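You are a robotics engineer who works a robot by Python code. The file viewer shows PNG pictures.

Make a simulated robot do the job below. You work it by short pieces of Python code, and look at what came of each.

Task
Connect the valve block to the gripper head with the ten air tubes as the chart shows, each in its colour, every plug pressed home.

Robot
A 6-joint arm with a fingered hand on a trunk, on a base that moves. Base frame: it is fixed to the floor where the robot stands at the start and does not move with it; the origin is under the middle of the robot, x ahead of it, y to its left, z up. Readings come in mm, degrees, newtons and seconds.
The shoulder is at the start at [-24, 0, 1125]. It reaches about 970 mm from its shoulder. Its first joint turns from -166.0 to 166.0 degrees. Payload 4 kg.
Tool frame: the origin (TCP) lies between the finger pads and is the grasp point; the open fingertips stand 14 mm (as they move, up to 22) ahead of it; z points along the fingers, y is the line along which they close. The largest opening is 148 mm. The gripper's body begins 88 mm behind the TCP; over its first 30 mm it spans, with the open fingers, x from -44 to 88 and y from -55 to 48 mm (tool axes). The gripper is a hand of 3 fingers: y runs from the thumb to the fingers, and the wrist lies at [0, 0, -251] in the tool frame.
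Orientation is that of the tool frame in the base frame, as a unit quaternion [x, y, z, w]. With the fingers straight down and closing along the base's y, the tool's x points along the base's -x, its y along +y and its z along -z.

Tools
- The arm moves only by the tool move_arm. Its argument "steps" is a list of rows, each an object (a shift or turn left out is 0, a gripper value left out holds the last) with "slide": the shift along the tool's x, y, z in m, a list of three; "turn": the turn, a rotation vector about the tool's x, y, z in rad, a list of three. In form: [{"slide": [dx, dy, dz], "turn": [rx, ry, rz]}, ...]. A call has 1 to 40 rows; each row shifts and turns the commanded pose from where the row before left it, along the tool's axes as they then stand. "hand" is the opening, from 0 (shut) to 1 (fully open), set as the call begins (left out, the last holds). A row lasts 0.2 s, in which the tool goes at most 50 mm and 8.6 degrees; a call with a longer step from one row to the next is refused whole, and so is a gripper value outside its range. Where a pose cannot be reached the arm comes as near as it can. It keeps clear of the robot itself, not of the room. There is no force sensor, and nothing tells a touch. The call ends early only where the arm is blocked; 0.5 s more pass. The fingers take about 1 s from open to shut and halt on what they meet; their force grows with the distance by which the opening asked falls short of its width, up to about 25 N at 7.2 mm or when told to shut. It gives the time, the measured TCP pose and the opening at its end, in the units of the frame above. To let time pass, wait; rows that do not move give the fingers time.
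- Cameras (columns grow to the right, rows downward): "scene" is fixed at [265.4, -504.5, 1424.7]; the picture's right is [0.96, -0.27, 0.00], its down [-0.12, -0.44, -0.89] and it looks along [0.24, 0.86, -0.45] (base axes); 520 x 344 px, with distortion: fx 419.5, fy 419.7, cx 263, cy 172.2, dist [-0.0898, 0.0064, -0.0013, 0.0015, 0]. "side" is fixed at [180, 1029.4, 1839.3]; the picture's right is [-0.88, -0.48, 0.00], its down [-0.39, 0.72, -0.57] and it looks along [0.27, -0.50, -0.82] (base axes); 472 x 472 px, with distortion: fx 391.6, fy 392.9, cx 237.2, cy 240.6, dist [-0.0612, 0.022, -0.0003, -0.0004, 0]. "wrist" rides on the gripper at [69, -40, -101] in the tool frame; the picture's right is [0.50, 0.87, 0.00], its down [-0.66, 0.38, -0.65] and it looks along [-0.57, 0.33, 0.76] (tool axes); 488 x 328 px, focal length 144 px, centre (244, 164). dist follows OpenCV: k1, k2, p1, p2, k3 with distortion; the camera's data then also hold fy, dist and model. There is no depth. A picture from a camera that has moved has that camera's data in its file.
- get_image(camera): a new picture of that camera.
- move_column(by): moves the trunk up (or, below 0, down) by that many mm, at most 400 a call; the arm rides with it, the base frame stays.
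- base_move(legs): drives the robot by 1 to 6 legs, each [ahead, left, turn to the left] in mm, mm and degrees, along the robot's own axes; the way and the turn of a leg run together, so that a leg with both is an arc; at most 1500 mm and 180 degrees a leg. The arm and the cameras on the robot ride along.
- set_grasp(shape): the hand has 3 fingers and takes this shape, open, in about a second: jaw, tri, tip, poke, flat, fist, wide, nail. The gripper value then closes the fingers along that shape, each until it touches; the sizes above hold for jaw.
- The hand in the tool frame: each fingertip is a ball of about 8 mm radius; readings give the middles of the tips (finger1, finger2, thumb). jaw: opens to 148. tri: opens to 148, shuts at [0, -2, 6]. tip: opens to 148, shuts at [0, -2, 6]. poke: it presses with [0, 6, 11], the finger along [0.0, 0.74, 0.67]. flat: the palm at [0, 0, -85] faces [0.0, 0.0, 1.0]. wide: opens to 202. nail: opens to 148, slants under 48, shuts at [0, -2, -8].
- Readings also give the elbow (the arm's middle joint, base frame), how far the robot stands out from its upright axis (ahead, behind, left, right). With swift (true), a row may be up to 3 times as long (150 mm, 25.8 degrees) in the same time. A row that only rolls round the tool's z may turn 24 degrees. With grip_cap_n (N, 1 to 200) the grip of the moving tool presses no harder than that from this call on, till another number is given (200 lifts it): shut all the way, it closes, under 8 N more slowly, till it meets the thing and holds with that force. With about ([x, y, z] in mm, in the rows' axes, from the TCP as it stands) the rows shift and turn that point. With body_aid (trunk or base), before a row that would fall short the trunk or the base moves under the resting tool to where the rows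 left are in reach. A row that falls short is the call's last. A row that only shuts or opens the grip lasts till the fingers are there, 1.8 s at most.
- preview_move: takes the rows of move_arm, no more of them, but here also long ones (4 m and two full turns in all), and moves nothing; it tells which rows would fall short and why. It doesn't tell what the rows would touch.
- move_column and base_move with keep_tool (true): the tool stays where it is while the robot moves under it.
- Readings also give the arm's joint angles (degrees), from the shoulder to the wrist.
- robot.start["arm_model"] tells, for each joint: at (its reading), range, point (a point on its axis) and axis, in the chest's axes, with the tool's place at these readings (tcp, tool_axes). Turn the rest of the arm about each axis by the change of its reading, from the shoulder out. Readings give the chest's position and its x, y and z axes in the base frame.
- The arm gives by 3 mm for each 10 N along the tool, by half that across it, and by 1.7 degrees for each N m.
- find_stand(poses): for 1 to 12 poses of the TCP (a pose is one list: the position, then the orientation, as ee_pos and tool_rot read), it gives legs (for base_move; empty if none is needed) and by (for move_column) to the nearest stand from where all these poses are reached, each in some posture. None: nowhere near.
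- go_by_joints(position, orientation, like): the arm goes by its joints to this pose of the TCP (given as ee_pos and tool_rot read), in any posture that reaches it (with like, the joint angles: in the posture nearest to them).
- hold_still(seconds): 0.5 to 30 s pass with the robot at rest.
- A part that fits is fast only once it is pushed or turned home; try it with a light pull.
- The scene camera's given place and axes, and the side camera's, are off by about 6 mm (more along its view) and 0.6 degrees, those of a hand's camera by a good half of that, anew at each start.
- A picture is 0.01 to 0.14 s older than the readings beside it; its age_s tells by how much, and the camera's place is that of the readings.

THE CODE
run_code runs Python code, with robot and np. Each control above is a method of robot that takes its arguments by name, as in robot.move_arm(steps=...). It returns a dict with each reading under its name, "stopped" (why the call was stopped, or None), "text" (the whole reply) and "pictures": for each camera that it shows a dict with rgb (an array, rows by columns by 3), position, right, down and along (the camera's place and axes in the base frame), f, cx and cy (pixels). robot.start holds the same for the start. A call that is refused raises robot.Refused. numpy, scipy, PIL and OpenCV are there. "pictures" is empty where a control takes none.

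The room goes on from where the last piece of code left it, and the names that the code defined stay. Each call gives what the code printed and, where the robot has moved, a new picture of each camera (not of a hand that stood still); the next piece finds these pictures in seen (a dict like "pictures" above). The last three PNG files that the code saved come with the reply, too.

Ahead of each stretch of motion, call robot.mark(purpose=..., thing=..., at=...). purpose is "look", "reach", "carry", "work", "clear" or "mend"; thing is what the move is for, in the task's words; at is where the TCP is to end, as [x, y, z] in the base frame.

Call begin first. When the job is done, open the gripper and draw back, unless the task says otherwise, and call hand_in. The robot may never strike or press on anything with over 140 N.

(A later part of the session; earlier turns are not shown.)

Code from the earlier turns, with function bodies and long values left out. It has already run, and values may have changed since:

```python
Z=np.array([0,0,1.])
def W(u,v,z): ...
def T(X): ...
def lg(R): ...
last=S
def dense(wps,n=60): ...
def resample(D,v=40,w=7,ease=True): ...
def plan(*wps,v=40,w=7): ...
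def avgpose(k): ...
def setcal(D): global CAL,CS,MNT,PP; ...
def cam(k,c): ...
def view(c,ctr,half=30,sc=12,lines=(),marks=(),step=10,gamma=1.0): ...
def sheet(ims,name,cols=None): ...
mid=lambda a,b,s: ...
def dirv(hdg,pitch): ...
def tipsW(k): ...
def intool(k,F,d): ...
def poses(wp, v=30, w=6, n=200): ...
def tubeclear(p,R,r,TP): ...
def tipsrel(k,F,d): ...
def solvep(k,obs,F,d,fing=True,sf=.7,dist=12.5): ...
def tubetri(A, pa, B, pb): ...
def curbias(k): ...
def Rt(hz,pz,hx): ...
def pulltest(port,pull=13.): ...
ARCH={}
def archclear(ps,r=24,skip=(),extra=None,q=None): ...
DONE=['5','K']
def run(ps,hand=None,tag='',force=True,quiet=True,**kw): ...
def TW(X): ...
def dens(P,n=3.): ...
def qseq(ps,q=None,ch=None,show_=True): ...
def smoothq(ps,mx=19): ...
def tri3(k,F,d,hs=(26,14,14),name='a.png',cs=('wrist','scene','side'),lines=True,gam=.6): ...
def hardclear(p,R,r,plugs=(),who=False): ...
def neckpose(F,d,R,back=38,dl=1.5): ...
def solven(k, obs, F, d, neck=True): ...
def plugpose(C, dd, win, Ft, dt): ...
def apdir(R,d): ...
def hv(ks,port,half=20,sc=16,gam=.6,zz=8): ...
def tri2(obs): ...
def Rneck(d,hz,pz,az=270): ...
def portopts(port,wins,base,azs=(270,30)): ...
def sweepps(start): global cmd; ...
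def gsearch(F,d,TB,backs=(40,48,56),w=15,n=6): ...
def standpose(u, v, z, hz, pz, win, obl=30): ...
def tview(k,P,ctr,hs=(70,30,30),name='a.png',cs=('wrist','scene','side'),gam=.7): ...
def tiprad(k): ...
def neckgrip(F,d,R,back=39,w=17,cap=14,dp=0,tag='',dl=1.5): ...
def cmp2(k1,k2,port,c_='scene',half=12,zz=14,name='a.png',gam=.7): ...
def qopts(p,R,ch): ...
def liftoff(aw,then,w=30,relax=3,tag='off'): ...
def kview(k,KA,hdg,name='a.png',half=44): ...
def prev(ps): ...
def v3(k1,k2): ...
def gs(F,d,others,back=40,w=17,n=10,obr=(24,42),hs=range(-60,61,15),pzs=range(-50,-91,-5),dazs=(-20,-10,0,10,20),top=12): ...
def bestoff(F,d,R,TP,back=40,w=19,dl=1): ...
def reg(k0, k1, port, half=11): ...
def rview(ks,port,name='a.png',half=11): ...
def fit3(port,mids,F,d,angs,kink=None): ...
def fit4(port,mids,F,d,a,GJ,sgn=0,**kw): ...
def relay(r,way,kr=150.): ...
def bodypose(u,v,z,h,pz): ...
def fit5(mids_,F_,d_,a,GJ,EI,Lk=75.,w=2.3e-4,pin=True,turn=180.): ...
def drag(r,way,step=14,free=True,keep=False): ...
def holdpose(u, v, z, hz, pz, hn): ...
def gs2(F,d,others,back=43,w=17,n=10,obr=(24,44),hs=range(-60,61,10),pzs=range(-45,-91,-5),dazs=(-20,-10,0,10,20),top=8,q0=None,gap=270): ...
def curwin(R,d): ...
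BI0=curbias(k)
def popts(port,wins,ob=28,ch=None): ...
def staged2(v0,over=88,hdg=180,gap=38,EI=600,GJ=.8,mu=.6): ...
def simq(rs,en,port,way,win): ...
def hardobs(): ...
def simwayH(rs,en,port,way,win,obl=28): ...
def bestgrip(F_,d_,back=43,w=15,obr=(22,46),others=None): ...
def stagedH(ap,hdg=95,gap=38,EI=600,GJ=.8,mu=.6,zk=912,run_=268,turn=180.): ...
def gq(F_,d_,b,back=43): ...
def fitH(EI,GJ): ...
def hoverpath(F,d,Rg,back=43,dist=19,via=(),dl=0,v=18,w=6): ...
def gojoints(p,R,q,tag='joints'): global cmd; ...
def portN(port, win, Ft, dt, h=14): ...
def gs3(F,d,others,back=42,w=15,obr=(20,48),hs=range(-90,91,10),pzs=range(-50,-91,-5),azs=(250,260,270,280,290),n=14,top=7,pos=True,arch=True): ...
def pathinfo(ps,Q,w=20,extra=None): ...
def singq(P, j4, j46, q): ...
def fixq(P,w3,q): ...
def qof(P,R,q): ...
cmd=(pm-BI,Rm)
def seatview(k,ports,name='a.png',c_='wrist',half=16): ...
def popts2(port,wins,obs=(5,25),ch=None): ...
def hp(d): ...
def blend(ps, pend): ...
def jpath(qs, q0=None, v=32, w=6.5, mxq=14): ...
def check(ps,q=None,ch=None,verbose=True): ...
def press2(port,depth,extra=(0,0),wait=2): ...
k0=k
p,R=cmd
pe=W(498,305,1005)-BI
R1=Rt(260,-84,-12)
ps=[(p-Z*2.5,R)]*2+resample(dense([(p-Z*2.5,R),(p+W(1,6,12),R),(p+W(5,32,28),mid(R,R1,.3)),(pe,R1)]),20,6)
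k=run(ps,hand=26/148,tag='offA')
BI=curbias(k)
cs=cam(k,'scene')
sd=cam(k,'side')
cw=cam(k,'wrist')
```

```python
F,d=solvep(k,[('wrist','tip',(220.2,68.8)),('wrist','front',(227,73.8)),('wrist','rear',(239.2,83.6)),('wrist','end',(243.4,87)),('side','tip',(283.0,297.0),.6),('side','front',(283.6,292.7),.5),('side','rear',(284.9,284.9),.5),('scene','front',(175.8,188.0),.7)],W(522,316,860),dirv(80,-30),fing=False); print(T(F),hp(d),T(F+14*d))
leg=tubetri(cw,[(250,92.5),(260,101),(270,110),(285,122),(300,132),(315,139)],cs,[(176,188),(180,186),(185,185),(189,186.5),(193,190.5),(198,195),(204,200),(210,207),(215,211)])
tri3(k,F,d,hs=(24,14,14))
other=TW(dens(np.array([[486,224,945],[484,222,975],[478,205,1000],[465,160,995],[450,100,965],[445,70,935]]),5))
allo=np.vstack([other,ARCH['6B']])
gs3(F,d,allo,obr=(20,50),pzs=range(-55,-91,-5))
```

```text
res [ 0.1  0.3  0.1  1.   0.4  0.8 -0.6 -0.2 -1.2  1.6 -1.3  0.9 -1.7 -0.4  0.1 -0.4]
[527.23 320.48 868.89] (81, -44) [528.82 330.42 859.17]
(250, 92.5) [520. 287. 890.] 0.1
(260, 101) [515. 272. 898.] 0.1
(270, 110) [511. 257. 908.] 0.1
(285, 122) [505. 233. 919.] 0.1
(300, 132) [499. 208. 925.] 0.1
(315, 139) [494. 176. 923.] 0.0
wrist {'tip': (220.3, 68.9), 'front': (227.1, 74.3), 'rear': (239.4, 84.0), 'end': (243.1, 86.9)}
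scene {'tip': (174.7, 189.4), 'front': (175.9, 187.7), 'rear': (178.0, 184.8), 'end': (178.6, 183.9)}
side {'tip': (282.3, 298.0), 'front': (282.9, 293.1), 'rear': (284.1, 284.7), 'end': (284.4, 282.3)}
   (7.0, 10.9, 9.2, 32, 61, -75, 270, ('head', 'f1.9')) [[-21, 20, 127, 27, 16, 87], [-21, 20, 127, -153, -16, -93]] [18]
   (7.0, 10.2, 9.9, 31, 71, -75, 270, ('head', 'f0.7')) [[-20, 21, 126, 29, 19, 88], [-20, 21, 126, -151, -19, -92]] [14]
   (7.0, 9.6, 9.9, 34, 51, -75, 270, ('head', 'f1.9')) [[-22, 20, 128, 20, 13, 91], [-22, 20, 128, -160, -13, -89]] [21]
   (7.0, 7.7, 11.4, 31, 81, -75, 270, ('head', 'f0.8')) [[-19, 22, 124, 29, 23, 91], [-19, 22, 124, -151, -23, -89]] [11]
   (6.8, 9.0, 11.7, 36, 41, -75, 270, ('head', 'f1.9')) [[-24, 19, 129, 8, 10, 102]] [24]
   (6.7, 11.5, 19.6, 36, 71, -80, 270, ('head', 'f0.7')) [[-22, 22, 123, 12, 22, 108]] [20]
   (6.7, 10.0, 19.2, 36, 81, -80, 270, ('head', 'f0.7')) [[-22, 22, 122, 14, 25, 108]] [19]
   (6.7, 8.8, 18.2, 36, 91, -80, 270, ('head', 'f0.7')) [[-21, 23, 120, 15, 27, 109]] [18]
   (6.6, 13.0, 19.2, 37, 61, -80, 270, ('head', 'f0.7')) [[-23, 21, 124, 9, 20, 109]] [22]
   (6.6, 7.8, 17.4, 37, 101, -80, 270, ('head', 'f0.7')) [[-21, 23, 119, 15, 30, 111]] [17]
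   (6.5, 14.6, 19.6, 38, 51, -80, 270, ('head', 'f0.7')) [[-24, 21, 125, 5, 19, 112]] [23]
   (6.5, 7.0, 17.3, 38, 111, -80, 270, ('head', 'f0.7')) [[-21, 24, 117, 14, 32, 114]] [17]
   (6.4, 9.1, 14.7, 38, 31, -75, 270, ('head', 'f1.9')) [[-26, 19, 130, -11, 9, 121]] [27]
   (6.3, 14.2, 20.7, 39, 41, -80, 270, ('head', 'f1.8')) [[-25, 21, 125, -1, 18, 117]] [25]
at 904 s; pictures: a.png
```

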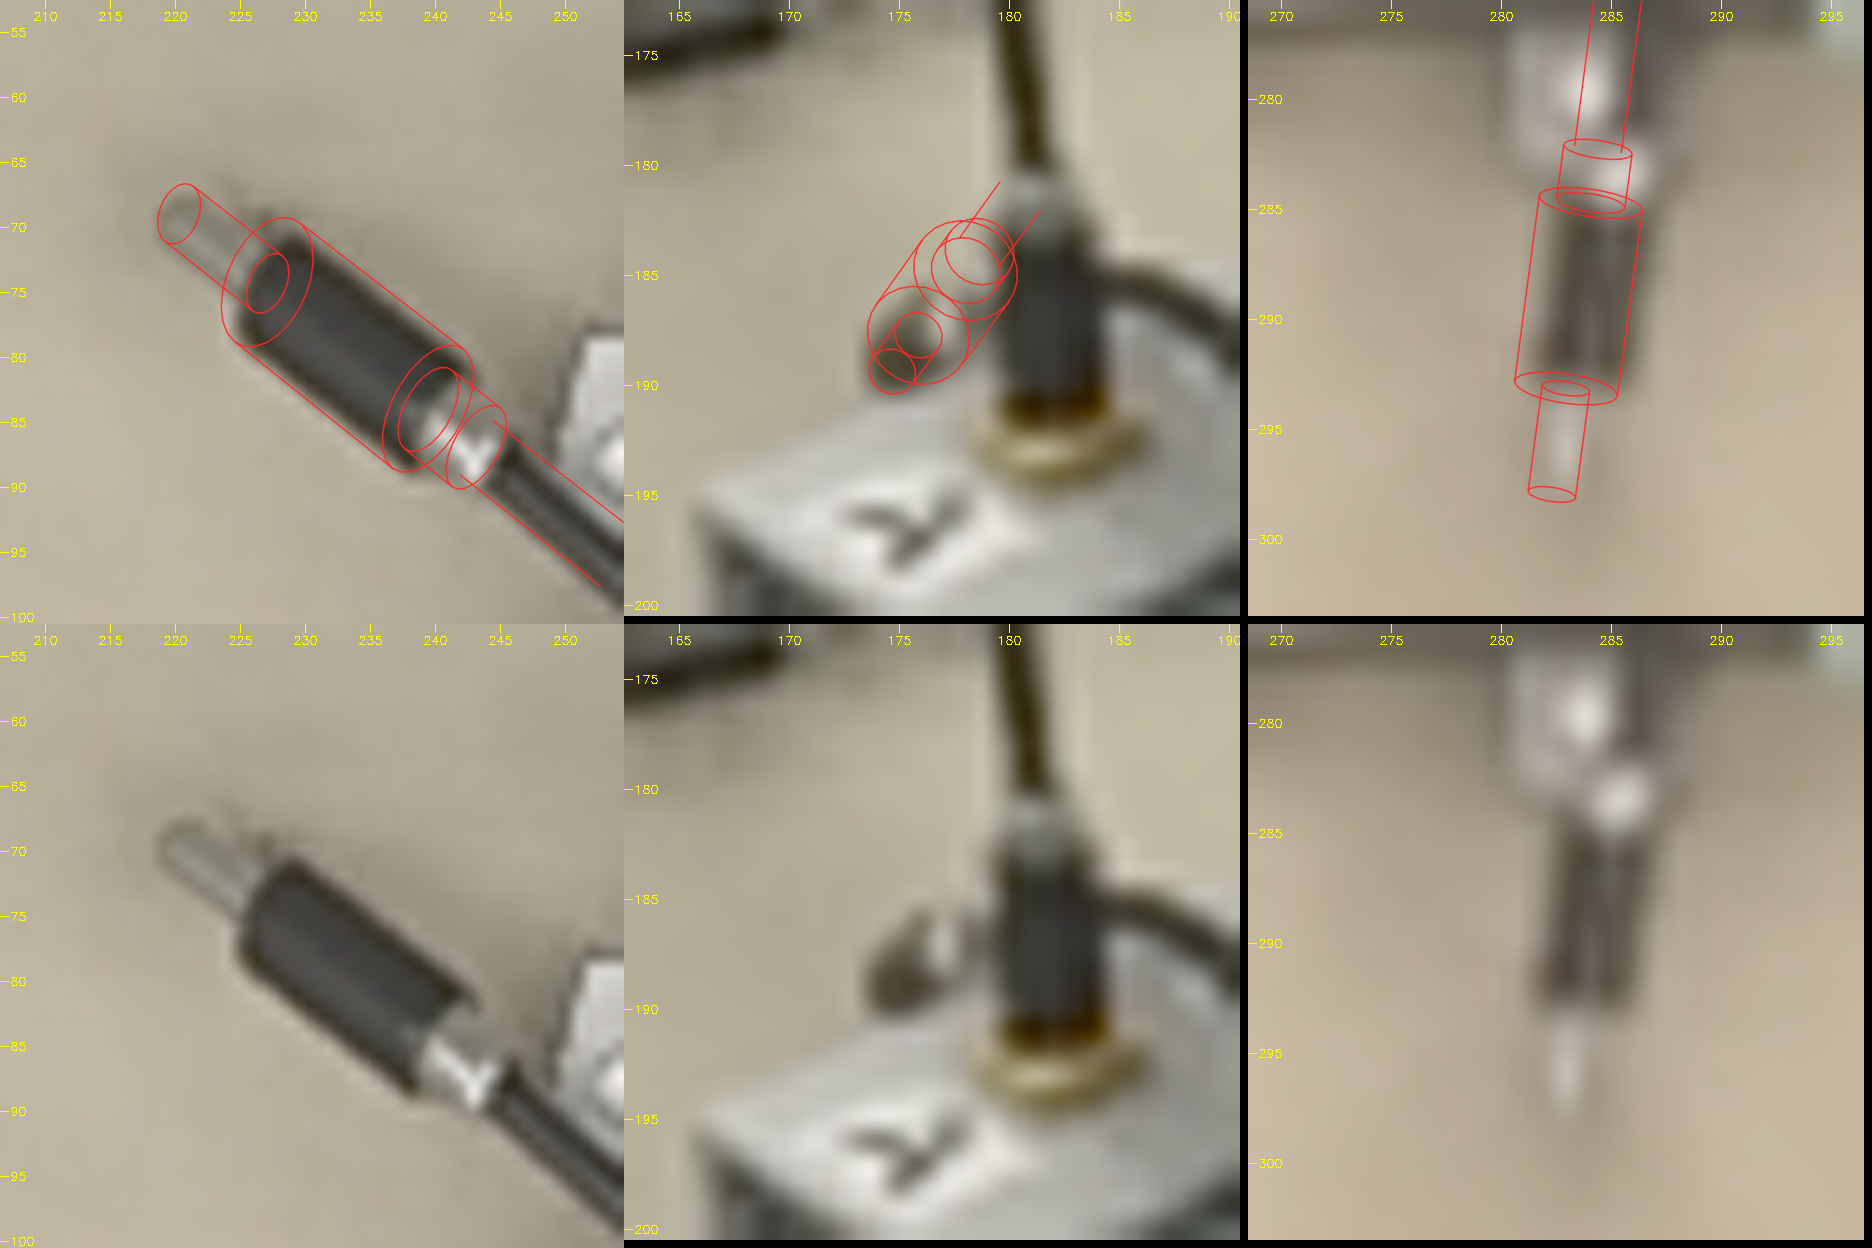

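```python
F,d=solvep(k,[('wrist','tip',(220.2,69.2)),('wrist','front',(227,74.2)),('wrist','rear',(239.4,84.2)),('wrist','end',(243.8,87.6)),('side','tip',(282.8,297.4),.9),('side','front',(283.6,292.8),.9),('side','rear',(284.9,284.9),.9),('scene','front',(175.3,188.6),.3),('scene','rear',(176.7,187.3),.4)],F,d,fing=False); print(T(F),hp(d),T(F+14*d),T(F-42*d),T(F-60*d))
tri3(k,F,d,hs=(24,14,14)); gs3(F,d,allo,obr=(20,46),pzs=range(-60,-91,-3),n=10)
```

```text
res [-1.  -0.4 -0.3  0.9  0.4  1.2 -0.8  0.4 -0.3  1.3 -0.4  0.9 -0.4  0.2  1.1  1.   2.9 -1.4]
[526.04 320.43 865.61] (79, -39) [528.08 331.07 856.74] [519.93 288.51 892.21] [517.31 274.83 903.61]
wrist {'tip': (219.7, 69.0), 'front': (226.9, 74.7), 'rear': (239.6, 84.8), 'end': (243.4, 87.8)}
scene {'tip': (174.4, 190.1), 'front': (175.6, 188.9), 'rear': (177.8, 186.7), 'end': (178.5, 186.1)}
side {'tip': (282.5, 298.6), 'front': (283.2, 293.6), 'rear': (284.6, 285.1), 'end': (284.9, 282.6)}
   (6.2, 7.1, 10.0, 40, 59, -78, 270, ('head', 'f0.8')) [[-22, 21, 126, 15, 17, 104]] [15]
   (6.0, 8.8, 10.8, 41, 49, -78, 270, ('head', 'f0.7')) [[-23, 21, 127, 9, 15, 109]] [17]
   (5.8, 9.1, 12.5, 42, 39, -78, 270, ('head', 'f1.9')) [[-25, 21, 128, -1, 13, 117]] [19]
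   (5.7, 7.5, 16.1, 42, 59, -81, 270, ('head', 'f0.7')) [[-23, 22, 124, 7, 20, 115]] [17]
   (5.6, 8.7, 16.6, 43, 49, -81, 270, ('head', 'f0.7')) [[-24, 22, 125, 2, 19, 118]] [19]
   (5.5, 10.0, 17.8, 44, 39, -81, 270, ('head', 'f0.7')) [[-25, 21, 125, -3, 18, 123]] [20]
   (5.5, 9.2, 15.0, 44, 29, -78, 270, ('head', 'f1.9')) [[-26, 21, 128, -12, 13, 128]] [22]
   (5.5, 7.6, 11.4, 39, 79, -78, 280, ('head', 'f1.9')) [[-20, 22, 123, 21, 22, 92], [-20, 22, 123, -159, -22, -88]] [13]
   (5.4, 7.3, 19.2, 45, 69, -84, 270, ('head', 'f0.7')) [[-24, 23, 121, 3, 25, 121]] [19]
   (5.3, 11.1, 19.5, 45, 29, -81, 270, ('head', 'f0.7')) [[-26, 21, 125, -9, 18, 129]] [22]
at 904 s; pictures: a.png
```

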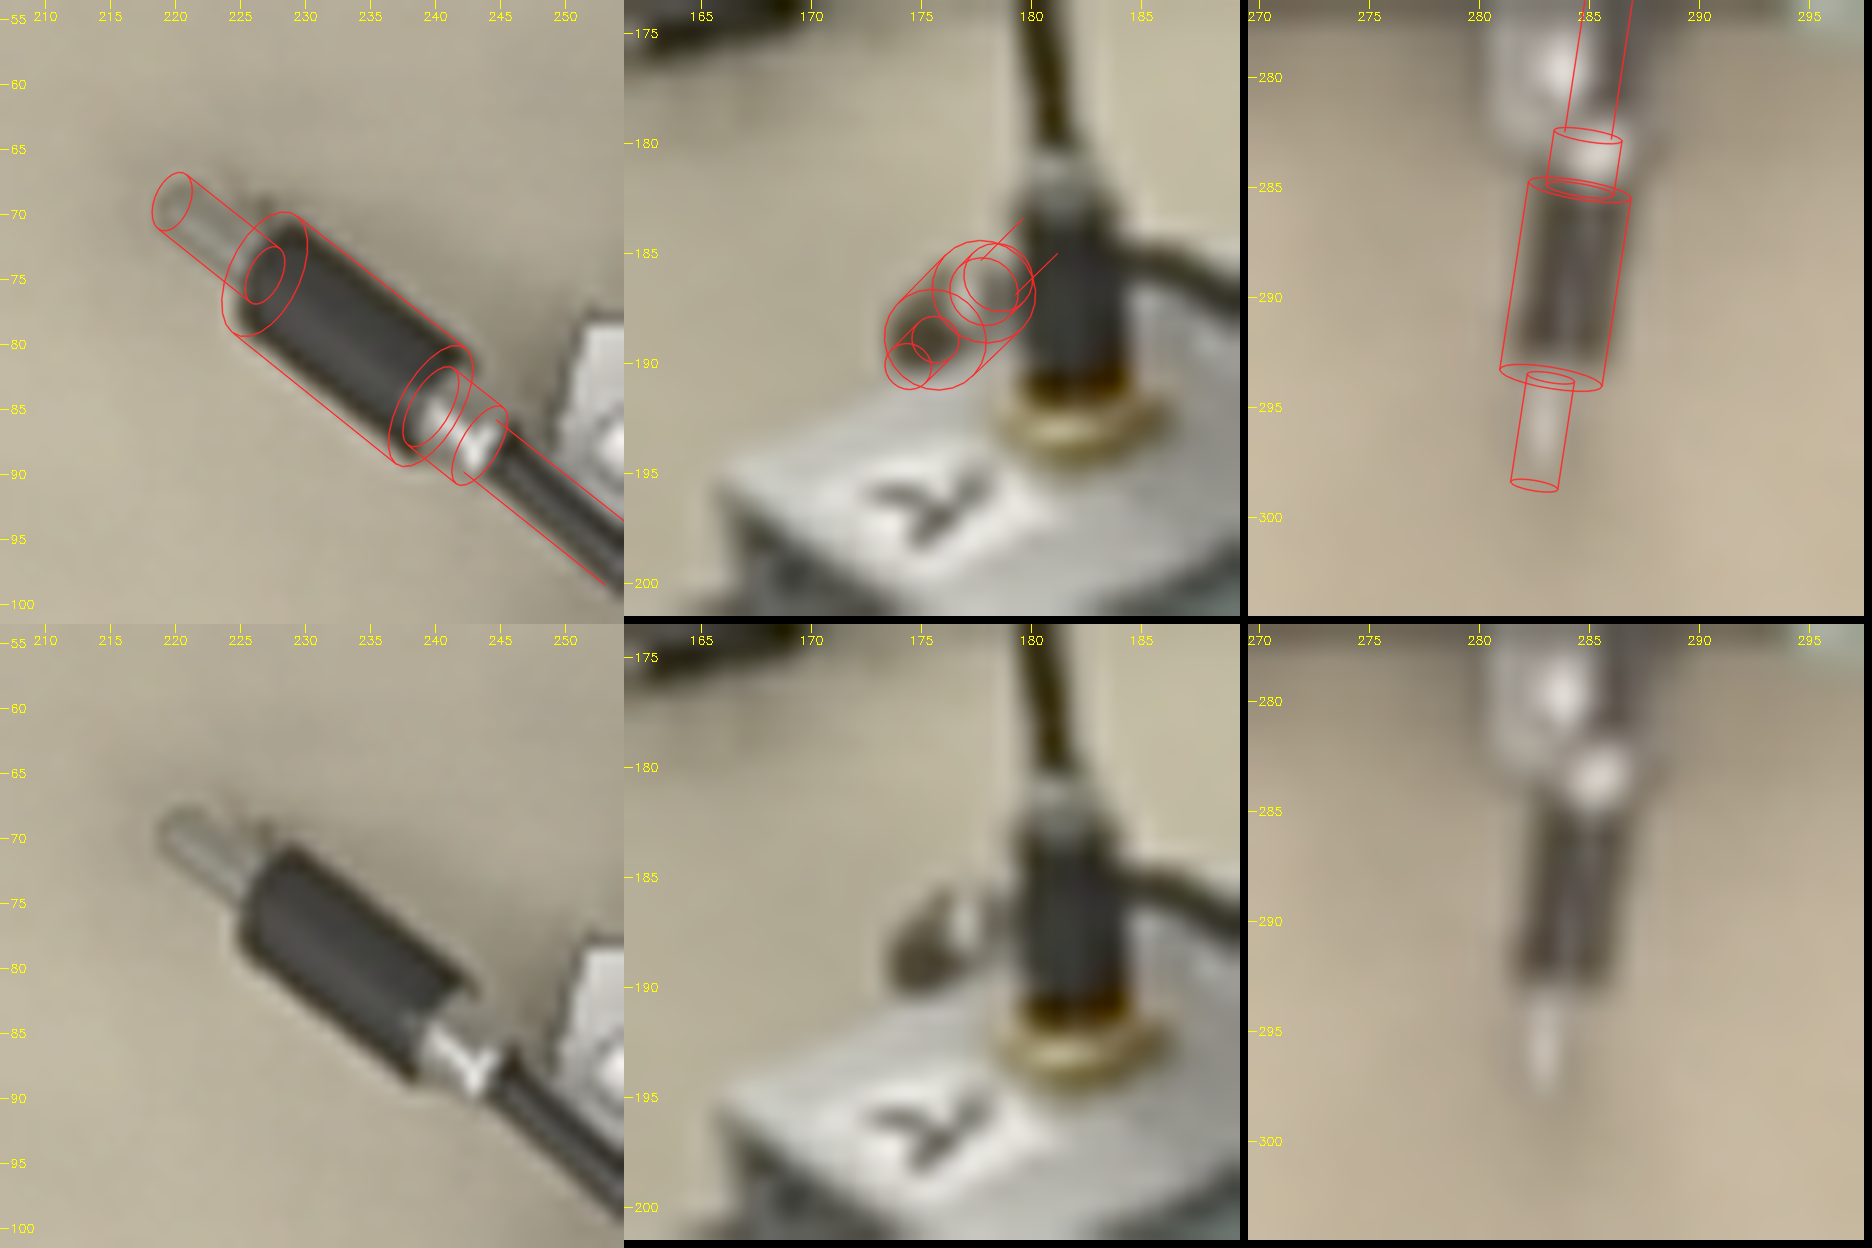

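```python
d=dirv(78,-36); F=W(526,320.5,864.5)
Rg=Rneck(d,52,-77,270); pg,_=neckpose(F,d,Rg,back=43,dl=0); ad=apdir(Rg,d); print(hp(ad),hardclear(pg,Rg,8+16/2,DONE,True))
ps=smoothq(poses([(pg+ad*55-BI,mid(cmd[1],Rg,.8)),(pg+ad*20-BI,Rg)],v=20,w=5)); qseq(ps); print([int(tubeclear(p_+BI,R_,18,allo)) for p_,R_ in ps],[int(hardclear(p_+BI,R_,18,DONE)) for p_,R_ in ps])
robot.mark(purpose='reach',thing='plug of the black tube for port 3',at=[float(x) for x in pg])
k=run(ps,hand=19/148,tag='hover3'); BI=curbias(k); print(T(BI)); tri3(k,F,d,hs=(30,14,14))
```

```text
(118, 80) (4.2, 'head', 'f0.8')
j3 [116, 120, 123, 126, 128, 129, 129]
j4 [-10, -8, -5, 0, 6, 10, 11]
j5 [48, 40, 32, 25, 20, 17, 16]
j6 [141, 137, 131, 124, 116, 111, 109]
[64, 53, 41, 30, 21, 18, 16] [73, 62, 49, 36, 24, 18, 15]
t=906.1 stop: None TCP(uvz) [514.71 288.86 915.6 ] err(uvz) [ 9.45 -0.17 -3.87] rot [-0.11  0.09 -0.51] w 19.1 [[15.0, 8.3, 6.3], [-14.9, 9.2, 5.7], [-0.1, -17.0, 6.6]] q [-23.  18. 128.  11.  16. 109.]
[ 9.84 -0.29 -4.42]
wrist {'tip': (216.2, 107.4), 'front': (223.0, 115.3), 'rear': (235.7, 130.1), 'end': (239.7, 134.7)}
scene {'tip': (174.4, 190.2), 'front': (175.6, 189.3), 'rear': (177.9, 187.6), 'end': (178.5, 187.1)}
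side {'tip': (282.4, 298.8), 'front': (283.2, 293.9), 'rear': (284.7, 285.3), 'end': (285.1, 282.8)}
at 906 s; pictures: scene, wrist, side, a.png
```

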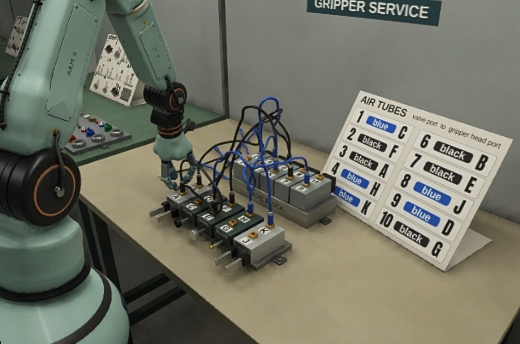

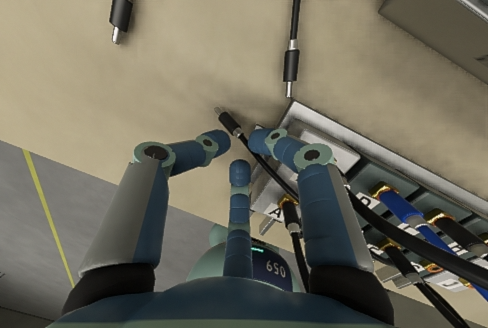

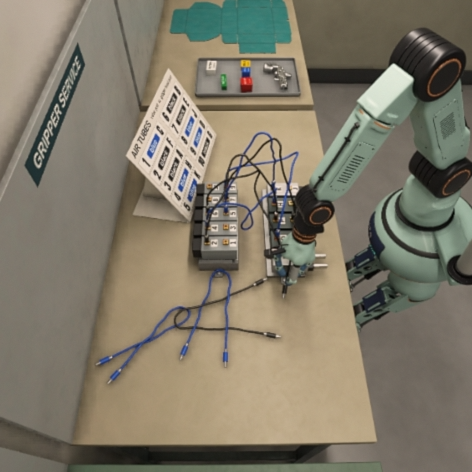

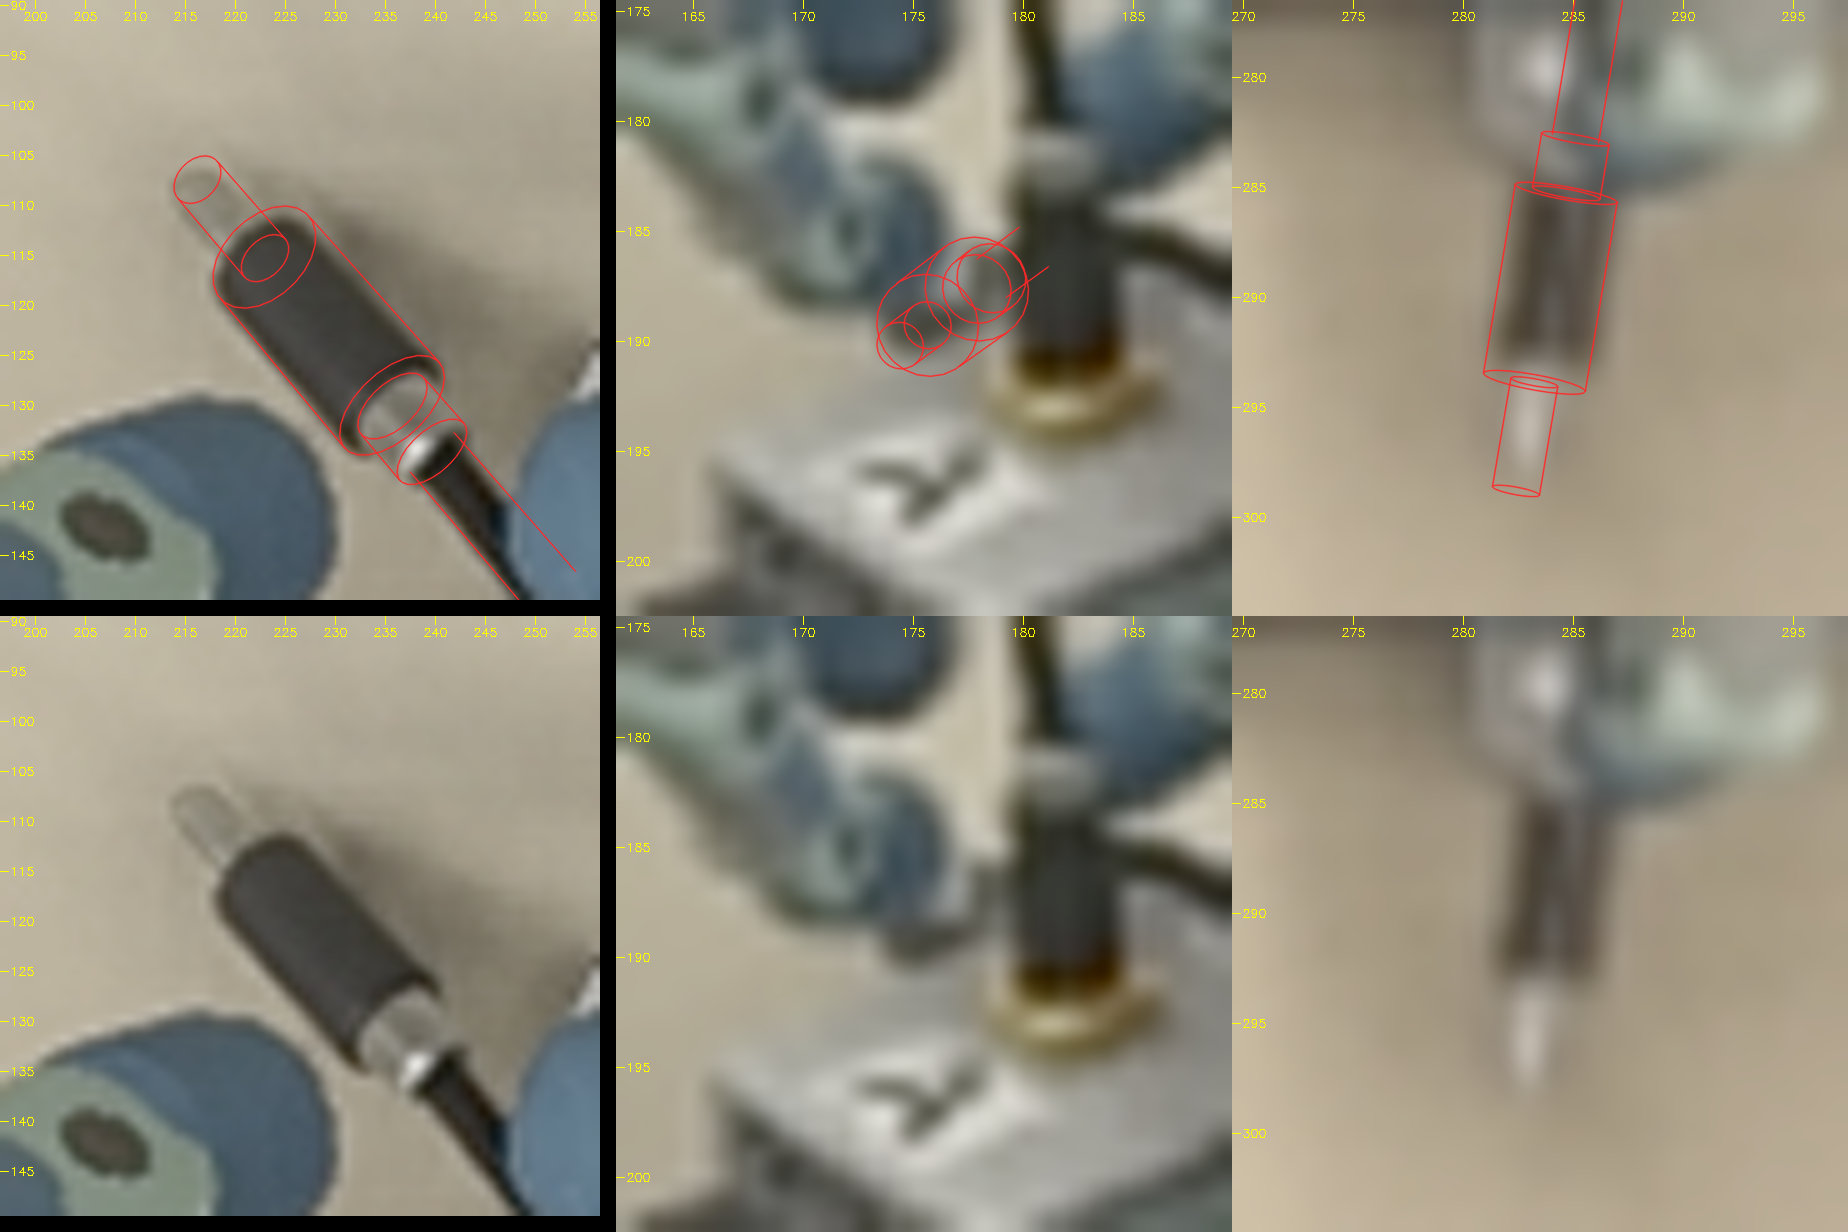

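```python
F=F+W(-.3,-.5,0); pg,_=neckpose(F,d,Rg,back=42.5,dl=0)
k=run(plan((pg-BI,Rg),v=7),hand=16/148,tag='onto3'); tipsrel(k,F,d); print(last['fingertips'],T(curbias(k)-BI).round(1))
tri3(k,F,d,hs=(36,14,14))
```

```text
t=907.4 stop: None TCP(uvz) [517.5  286.27 895.3 ] err(uvz) [ 9.62  0.68 -4.45] rot [-0.08  0.19 -0.39] w 15.6 [[14.0, 7.9, 6.1], [-13.4, 8.3, 6.1], [-0.1, -16.1, 6.3]] q [-23.  21. 128.  14.  14. 105.]
tips: dist to axis [14.4 15.3 11.8] along [-47.8 -47.9 -31.3]
[[14.0, 7.9, 6.1], [-13.4, 8.3, 6.1], [-0.1, -16.1, 6.3]] [-0.7  0.3  0. ]
wrist {'tip': (207.7, 111.2), 'front': (214.9, 120.2), 'rear': (228.8, 137.2), 'end': (233.1, 142.5)}
scene {'tip': (174.4, 190.3), 'front': (175.7, 189.4), 'rear': (177.9, 187.7), 'end': (178.6, 187.2)}
side {'tip': (282.5, 298.6), 'front': (283.3, 293.7), 'rear': (284.8, 285.1), 'end': (285.2, 282.6)}
at 907 s; pictures: scene, wrist, side, a.png
```

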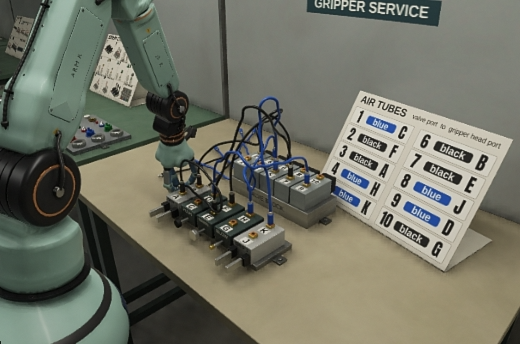

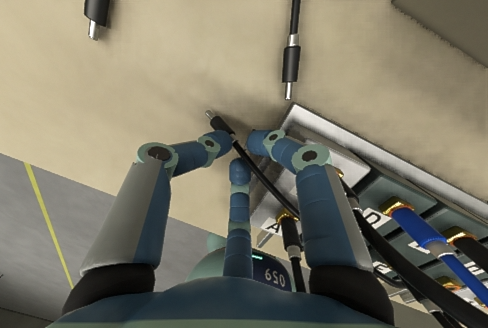

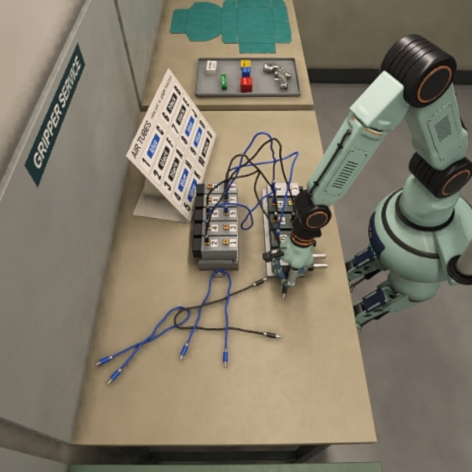

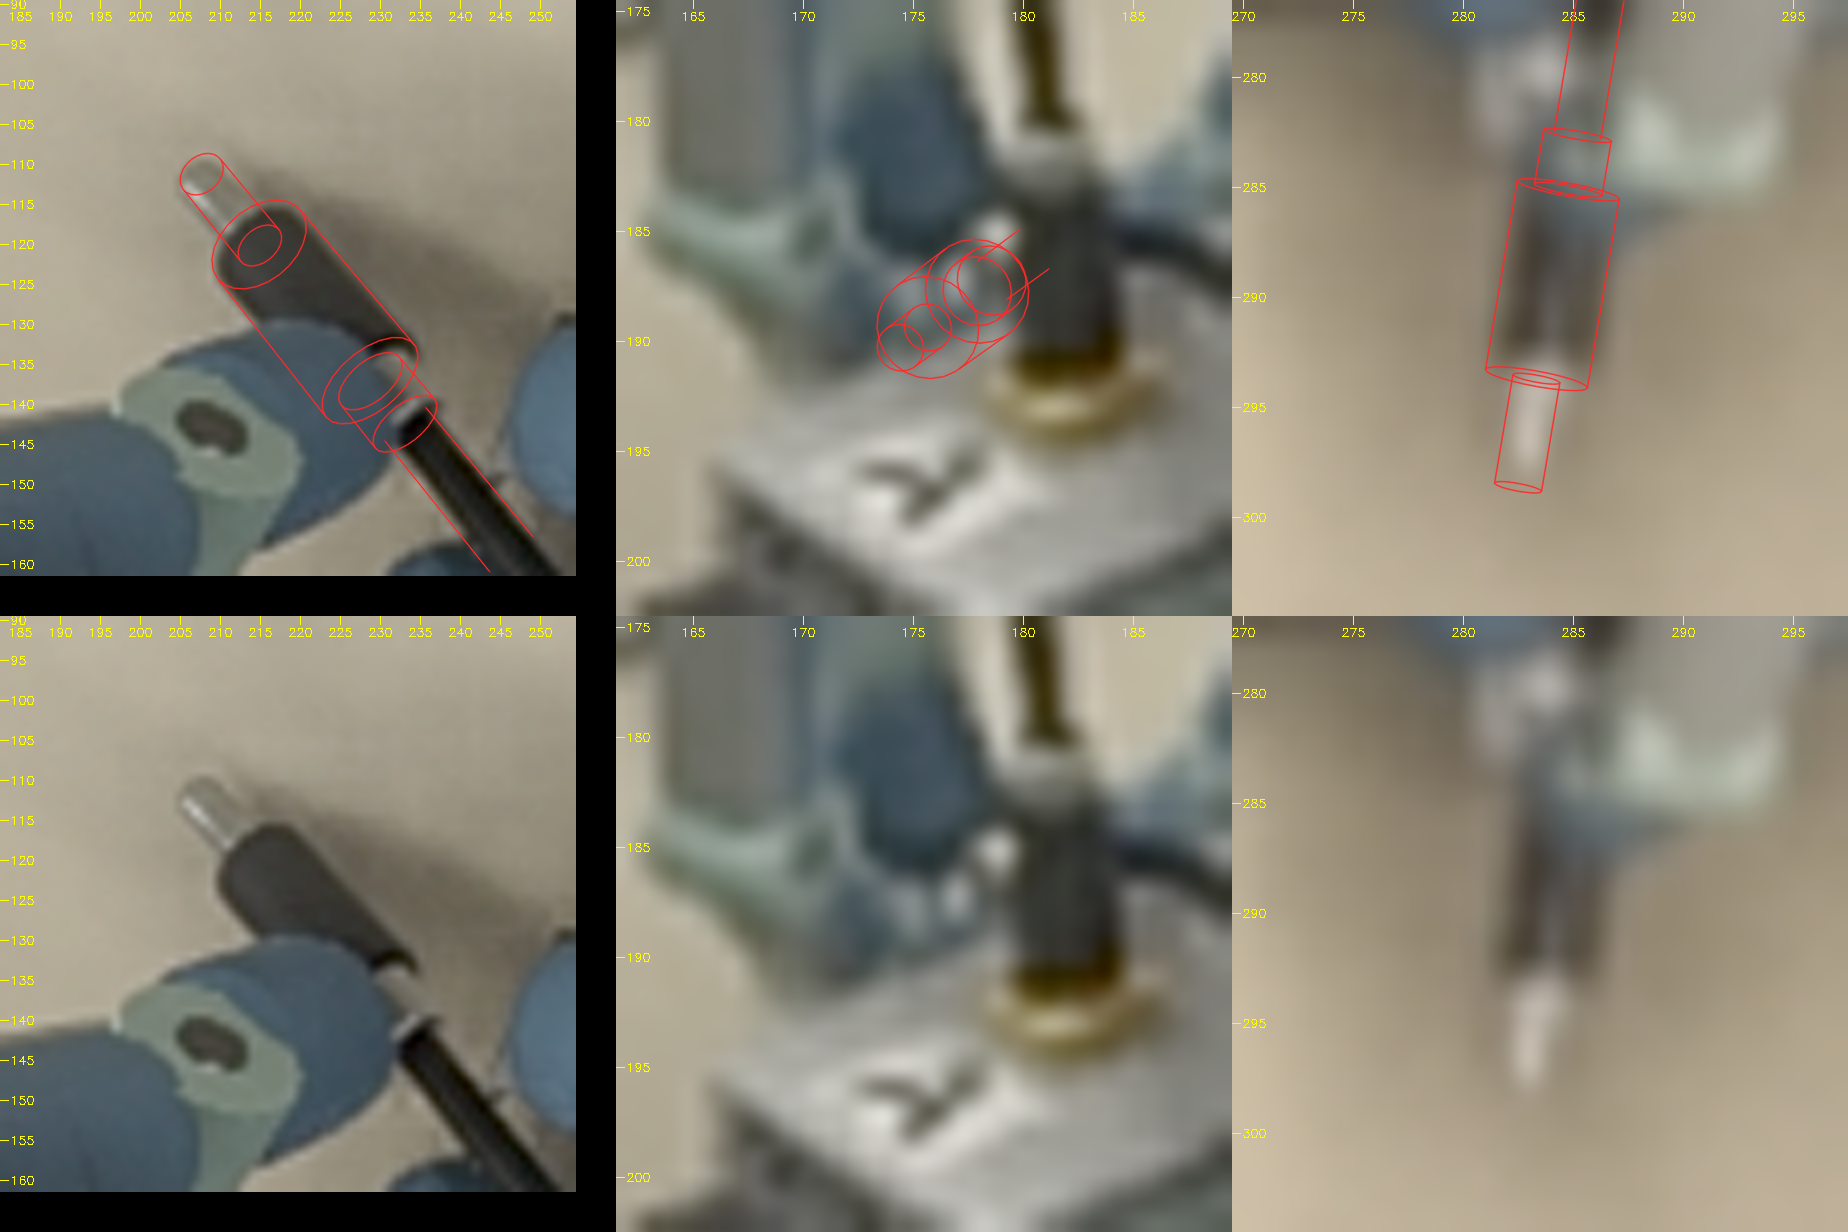

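```python
tipP=F+14*d; d2=dirv(76,-48); F2=tipP-14*d2; R2=Rneck(d2,54,-77,270); p2,_=neckpose(F2,d2,R2,back=41.5,dl=0); print(T(p2-BI-cmd[0]).round(1),np.degrees(np.linalg.norm(lg(R2@Rg.T))))
k=run([cmd,cmd]+plan((p2-BI,R2),v=4,w=3),hand=7.5/148,tag='ring3',grip_cap_n=14); print(last['fingertips']); F,d=F2,d2
tri3(k,F,d,hs=(36,14,14))
```

```text
[0.6 8.6 8. ] 0.47732237925815396
t=909.8 stop: None TCP(uvz) [518.2  295.28 904.6 ] err(uvz) [ 9.76  1.04 -3.18] rot [ 0.08  0.05 -0.13] w 7.3 [[10.2, 4.7, 5.6], [-9.3, 5.0, 5.3], [-0.1, -9.6, 4.8]] q [-23.  20. 127.  14.  16. 106.]
[[10.2, 4.7, 5.6], [-9.3, 5.0, 5.3], [-0.1, -9.6, 4.8]]
wrist {'tip': (218.4, 114.5), 'front': (223.1, 122.6), 'rear': (232.6, 138.7), 'end': (235.6, 143.9)}
scene {'tip': (174.4, 190.3), 'front': (175.2, 188.4), 'rear': (176.6, 185.1), 'end': (177.0, 184.1)}
side {'tip': (282.5, 298.6), 'front': (283.4, 294.0), 'rear': (285.0, 285.8), 'end': (285.5, 283.5)}
at 910 s; pictures: scene, wrist, side, a.png
```

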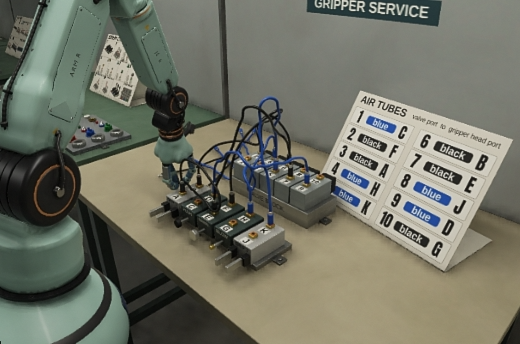

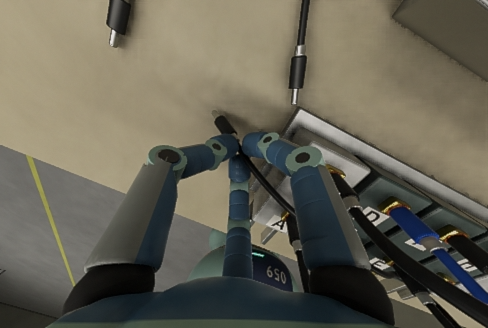

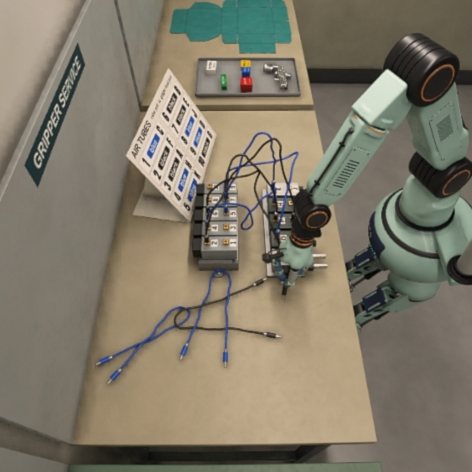

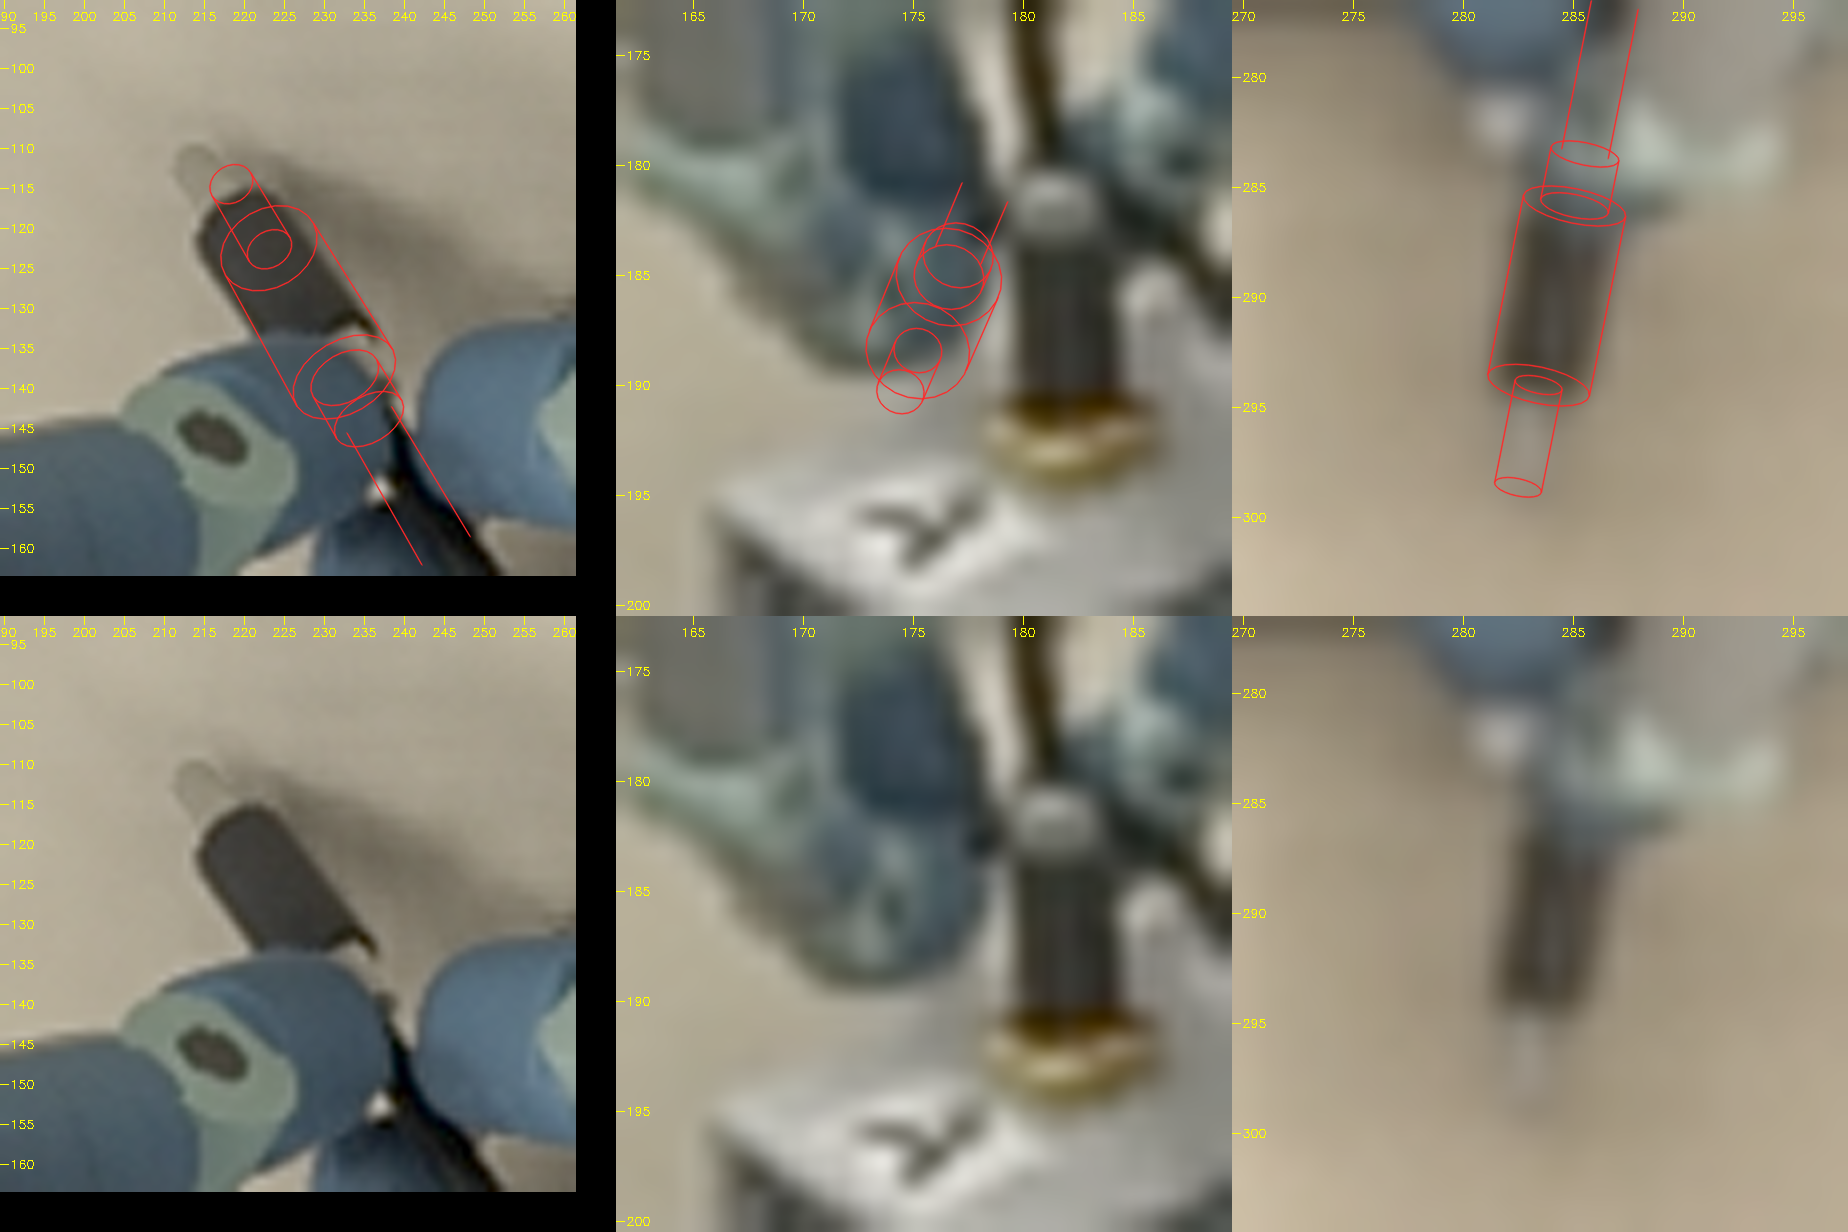

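```python
F,d=solven(k,[('wrist','tip',(213.8,112.0)),('wrist','front',(219.8,120.2)),('wrist','rear',(231,136.4)),('side','tip',(282.6,298.8),.7),('side','front',(283.4,294.2),.6)],F,d); Ft,dt=intool(k,F,d)
p3,R3=portN('3',232,Ft,dt,h=18); print(T(p3),hp(R3[:,2]),qof(p3,R3,np.array([-12,43,63,-17,86,129.])).round())
way=[(540,330,920,75,-55,250),(580,320,975,65,-70,245),(640,280,1005,50,-82,238)]
ps=smoothq(poses([(lambda a:(a[0]-BI,a[1]))(plugpose(W(*x[:3]),dirv(x[3],x[4]),x[5],Ft,dt)) for x in way],v=24,w=5)); qseq(ps); print(archclear(ps,10),[int(hardclear(p_+BI,R_,10,DONE)) for p_,R_ in ps]); prev(ps)
robot.mark(purpose='carry',thing='plug of the black tube to port 3',at=[float(x) for x in p3])
k=run([cmd]*2+ps,hand=3.5/148,tag='carry3a',grip_cap_n=14); BI=curbias(k); print(last['fingertips'])
p,R=avgpose(k); F,d=p+R@Ft,R@dt; tri3(k,F,d,hs=(30,18,18))
```

```text
res [ 0.2  0.  -0.2  0.2  0.1  0.4 -0.6  0.8 -0.7  0.6 -0.8 -0.4 -0.1] back 42.6
in tool F [  1.37 -24.44  40.14] d [-0.02 -0.57  0.82] a' 55 az -92
[ 686.52  151.54 1028.3 ] (232, -55) [-15.  48.  53. -22. 100. 147.]
j3 [127, 124, 120, 116, 112, 107, 101, 95, 87, 80, 73, 69, 67]
j4 [10, 6, 3, 0, -2, -6, -10, -12, -14, -15, -16, -17, -17]
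j5 [18, 24, 31, 37, 45, 52, 59, 67, 75, 82, 88, 91, 92]
j6 [113, 121, 128, 135, 141, 146, 151, 154, 155, 156, 156, 156, 155]
[23, 26, 31, 38, 46, 57, 70, 80, 87, 89, 91, 92, 93] [21, 26, 34, 44, 55, 67, 78, 92, 106, 112, 108, 107, 107]
preview: every row is in reach | fingertips at the last pose, as now bent (base frame): [[427.0, 546.0, 1049.0], [408.0, 548.0, 1049.0], [419.0, 560.0, 1043.0]]
t=913.5 stop: None TCP(uvz) [ 636.6   278.03 1050.7 ] err(uvz) [10.83 -0.89 -5.51] rot [ 0.1  -0.23 -0.19] w 7.3 [[9.2, 3.9, 4.7], [-9.6, 3.7, 5.0], [-0.1, -9.6, 4.8]] q [-27.  39.  64. -17.  93. 155.]
[[9.2, 3.9, 4.7], [-9.6, 3.7, 5.0], [-0.1, -9.6, 4.8]]
wrist {'tip': (213.9, 112.0), 'front': (219.7, 120.3), 'rear': (231.0, 136.6), 'end': (234.7, 141.8)}
scene {'tip': (215.2, 139.2), 'front': (214.9, 134.7), 'rear': (214.4, 126.8), 'end': (214.2, 124.5)}
side {'tip': (241.5, 258.0), 'front': (242.1, 254.6), 'rear': (243.0, 248.5), 'end': (243.3, 246.7)}
at 914 s; pictures: scene, wrist, side, a.png
```

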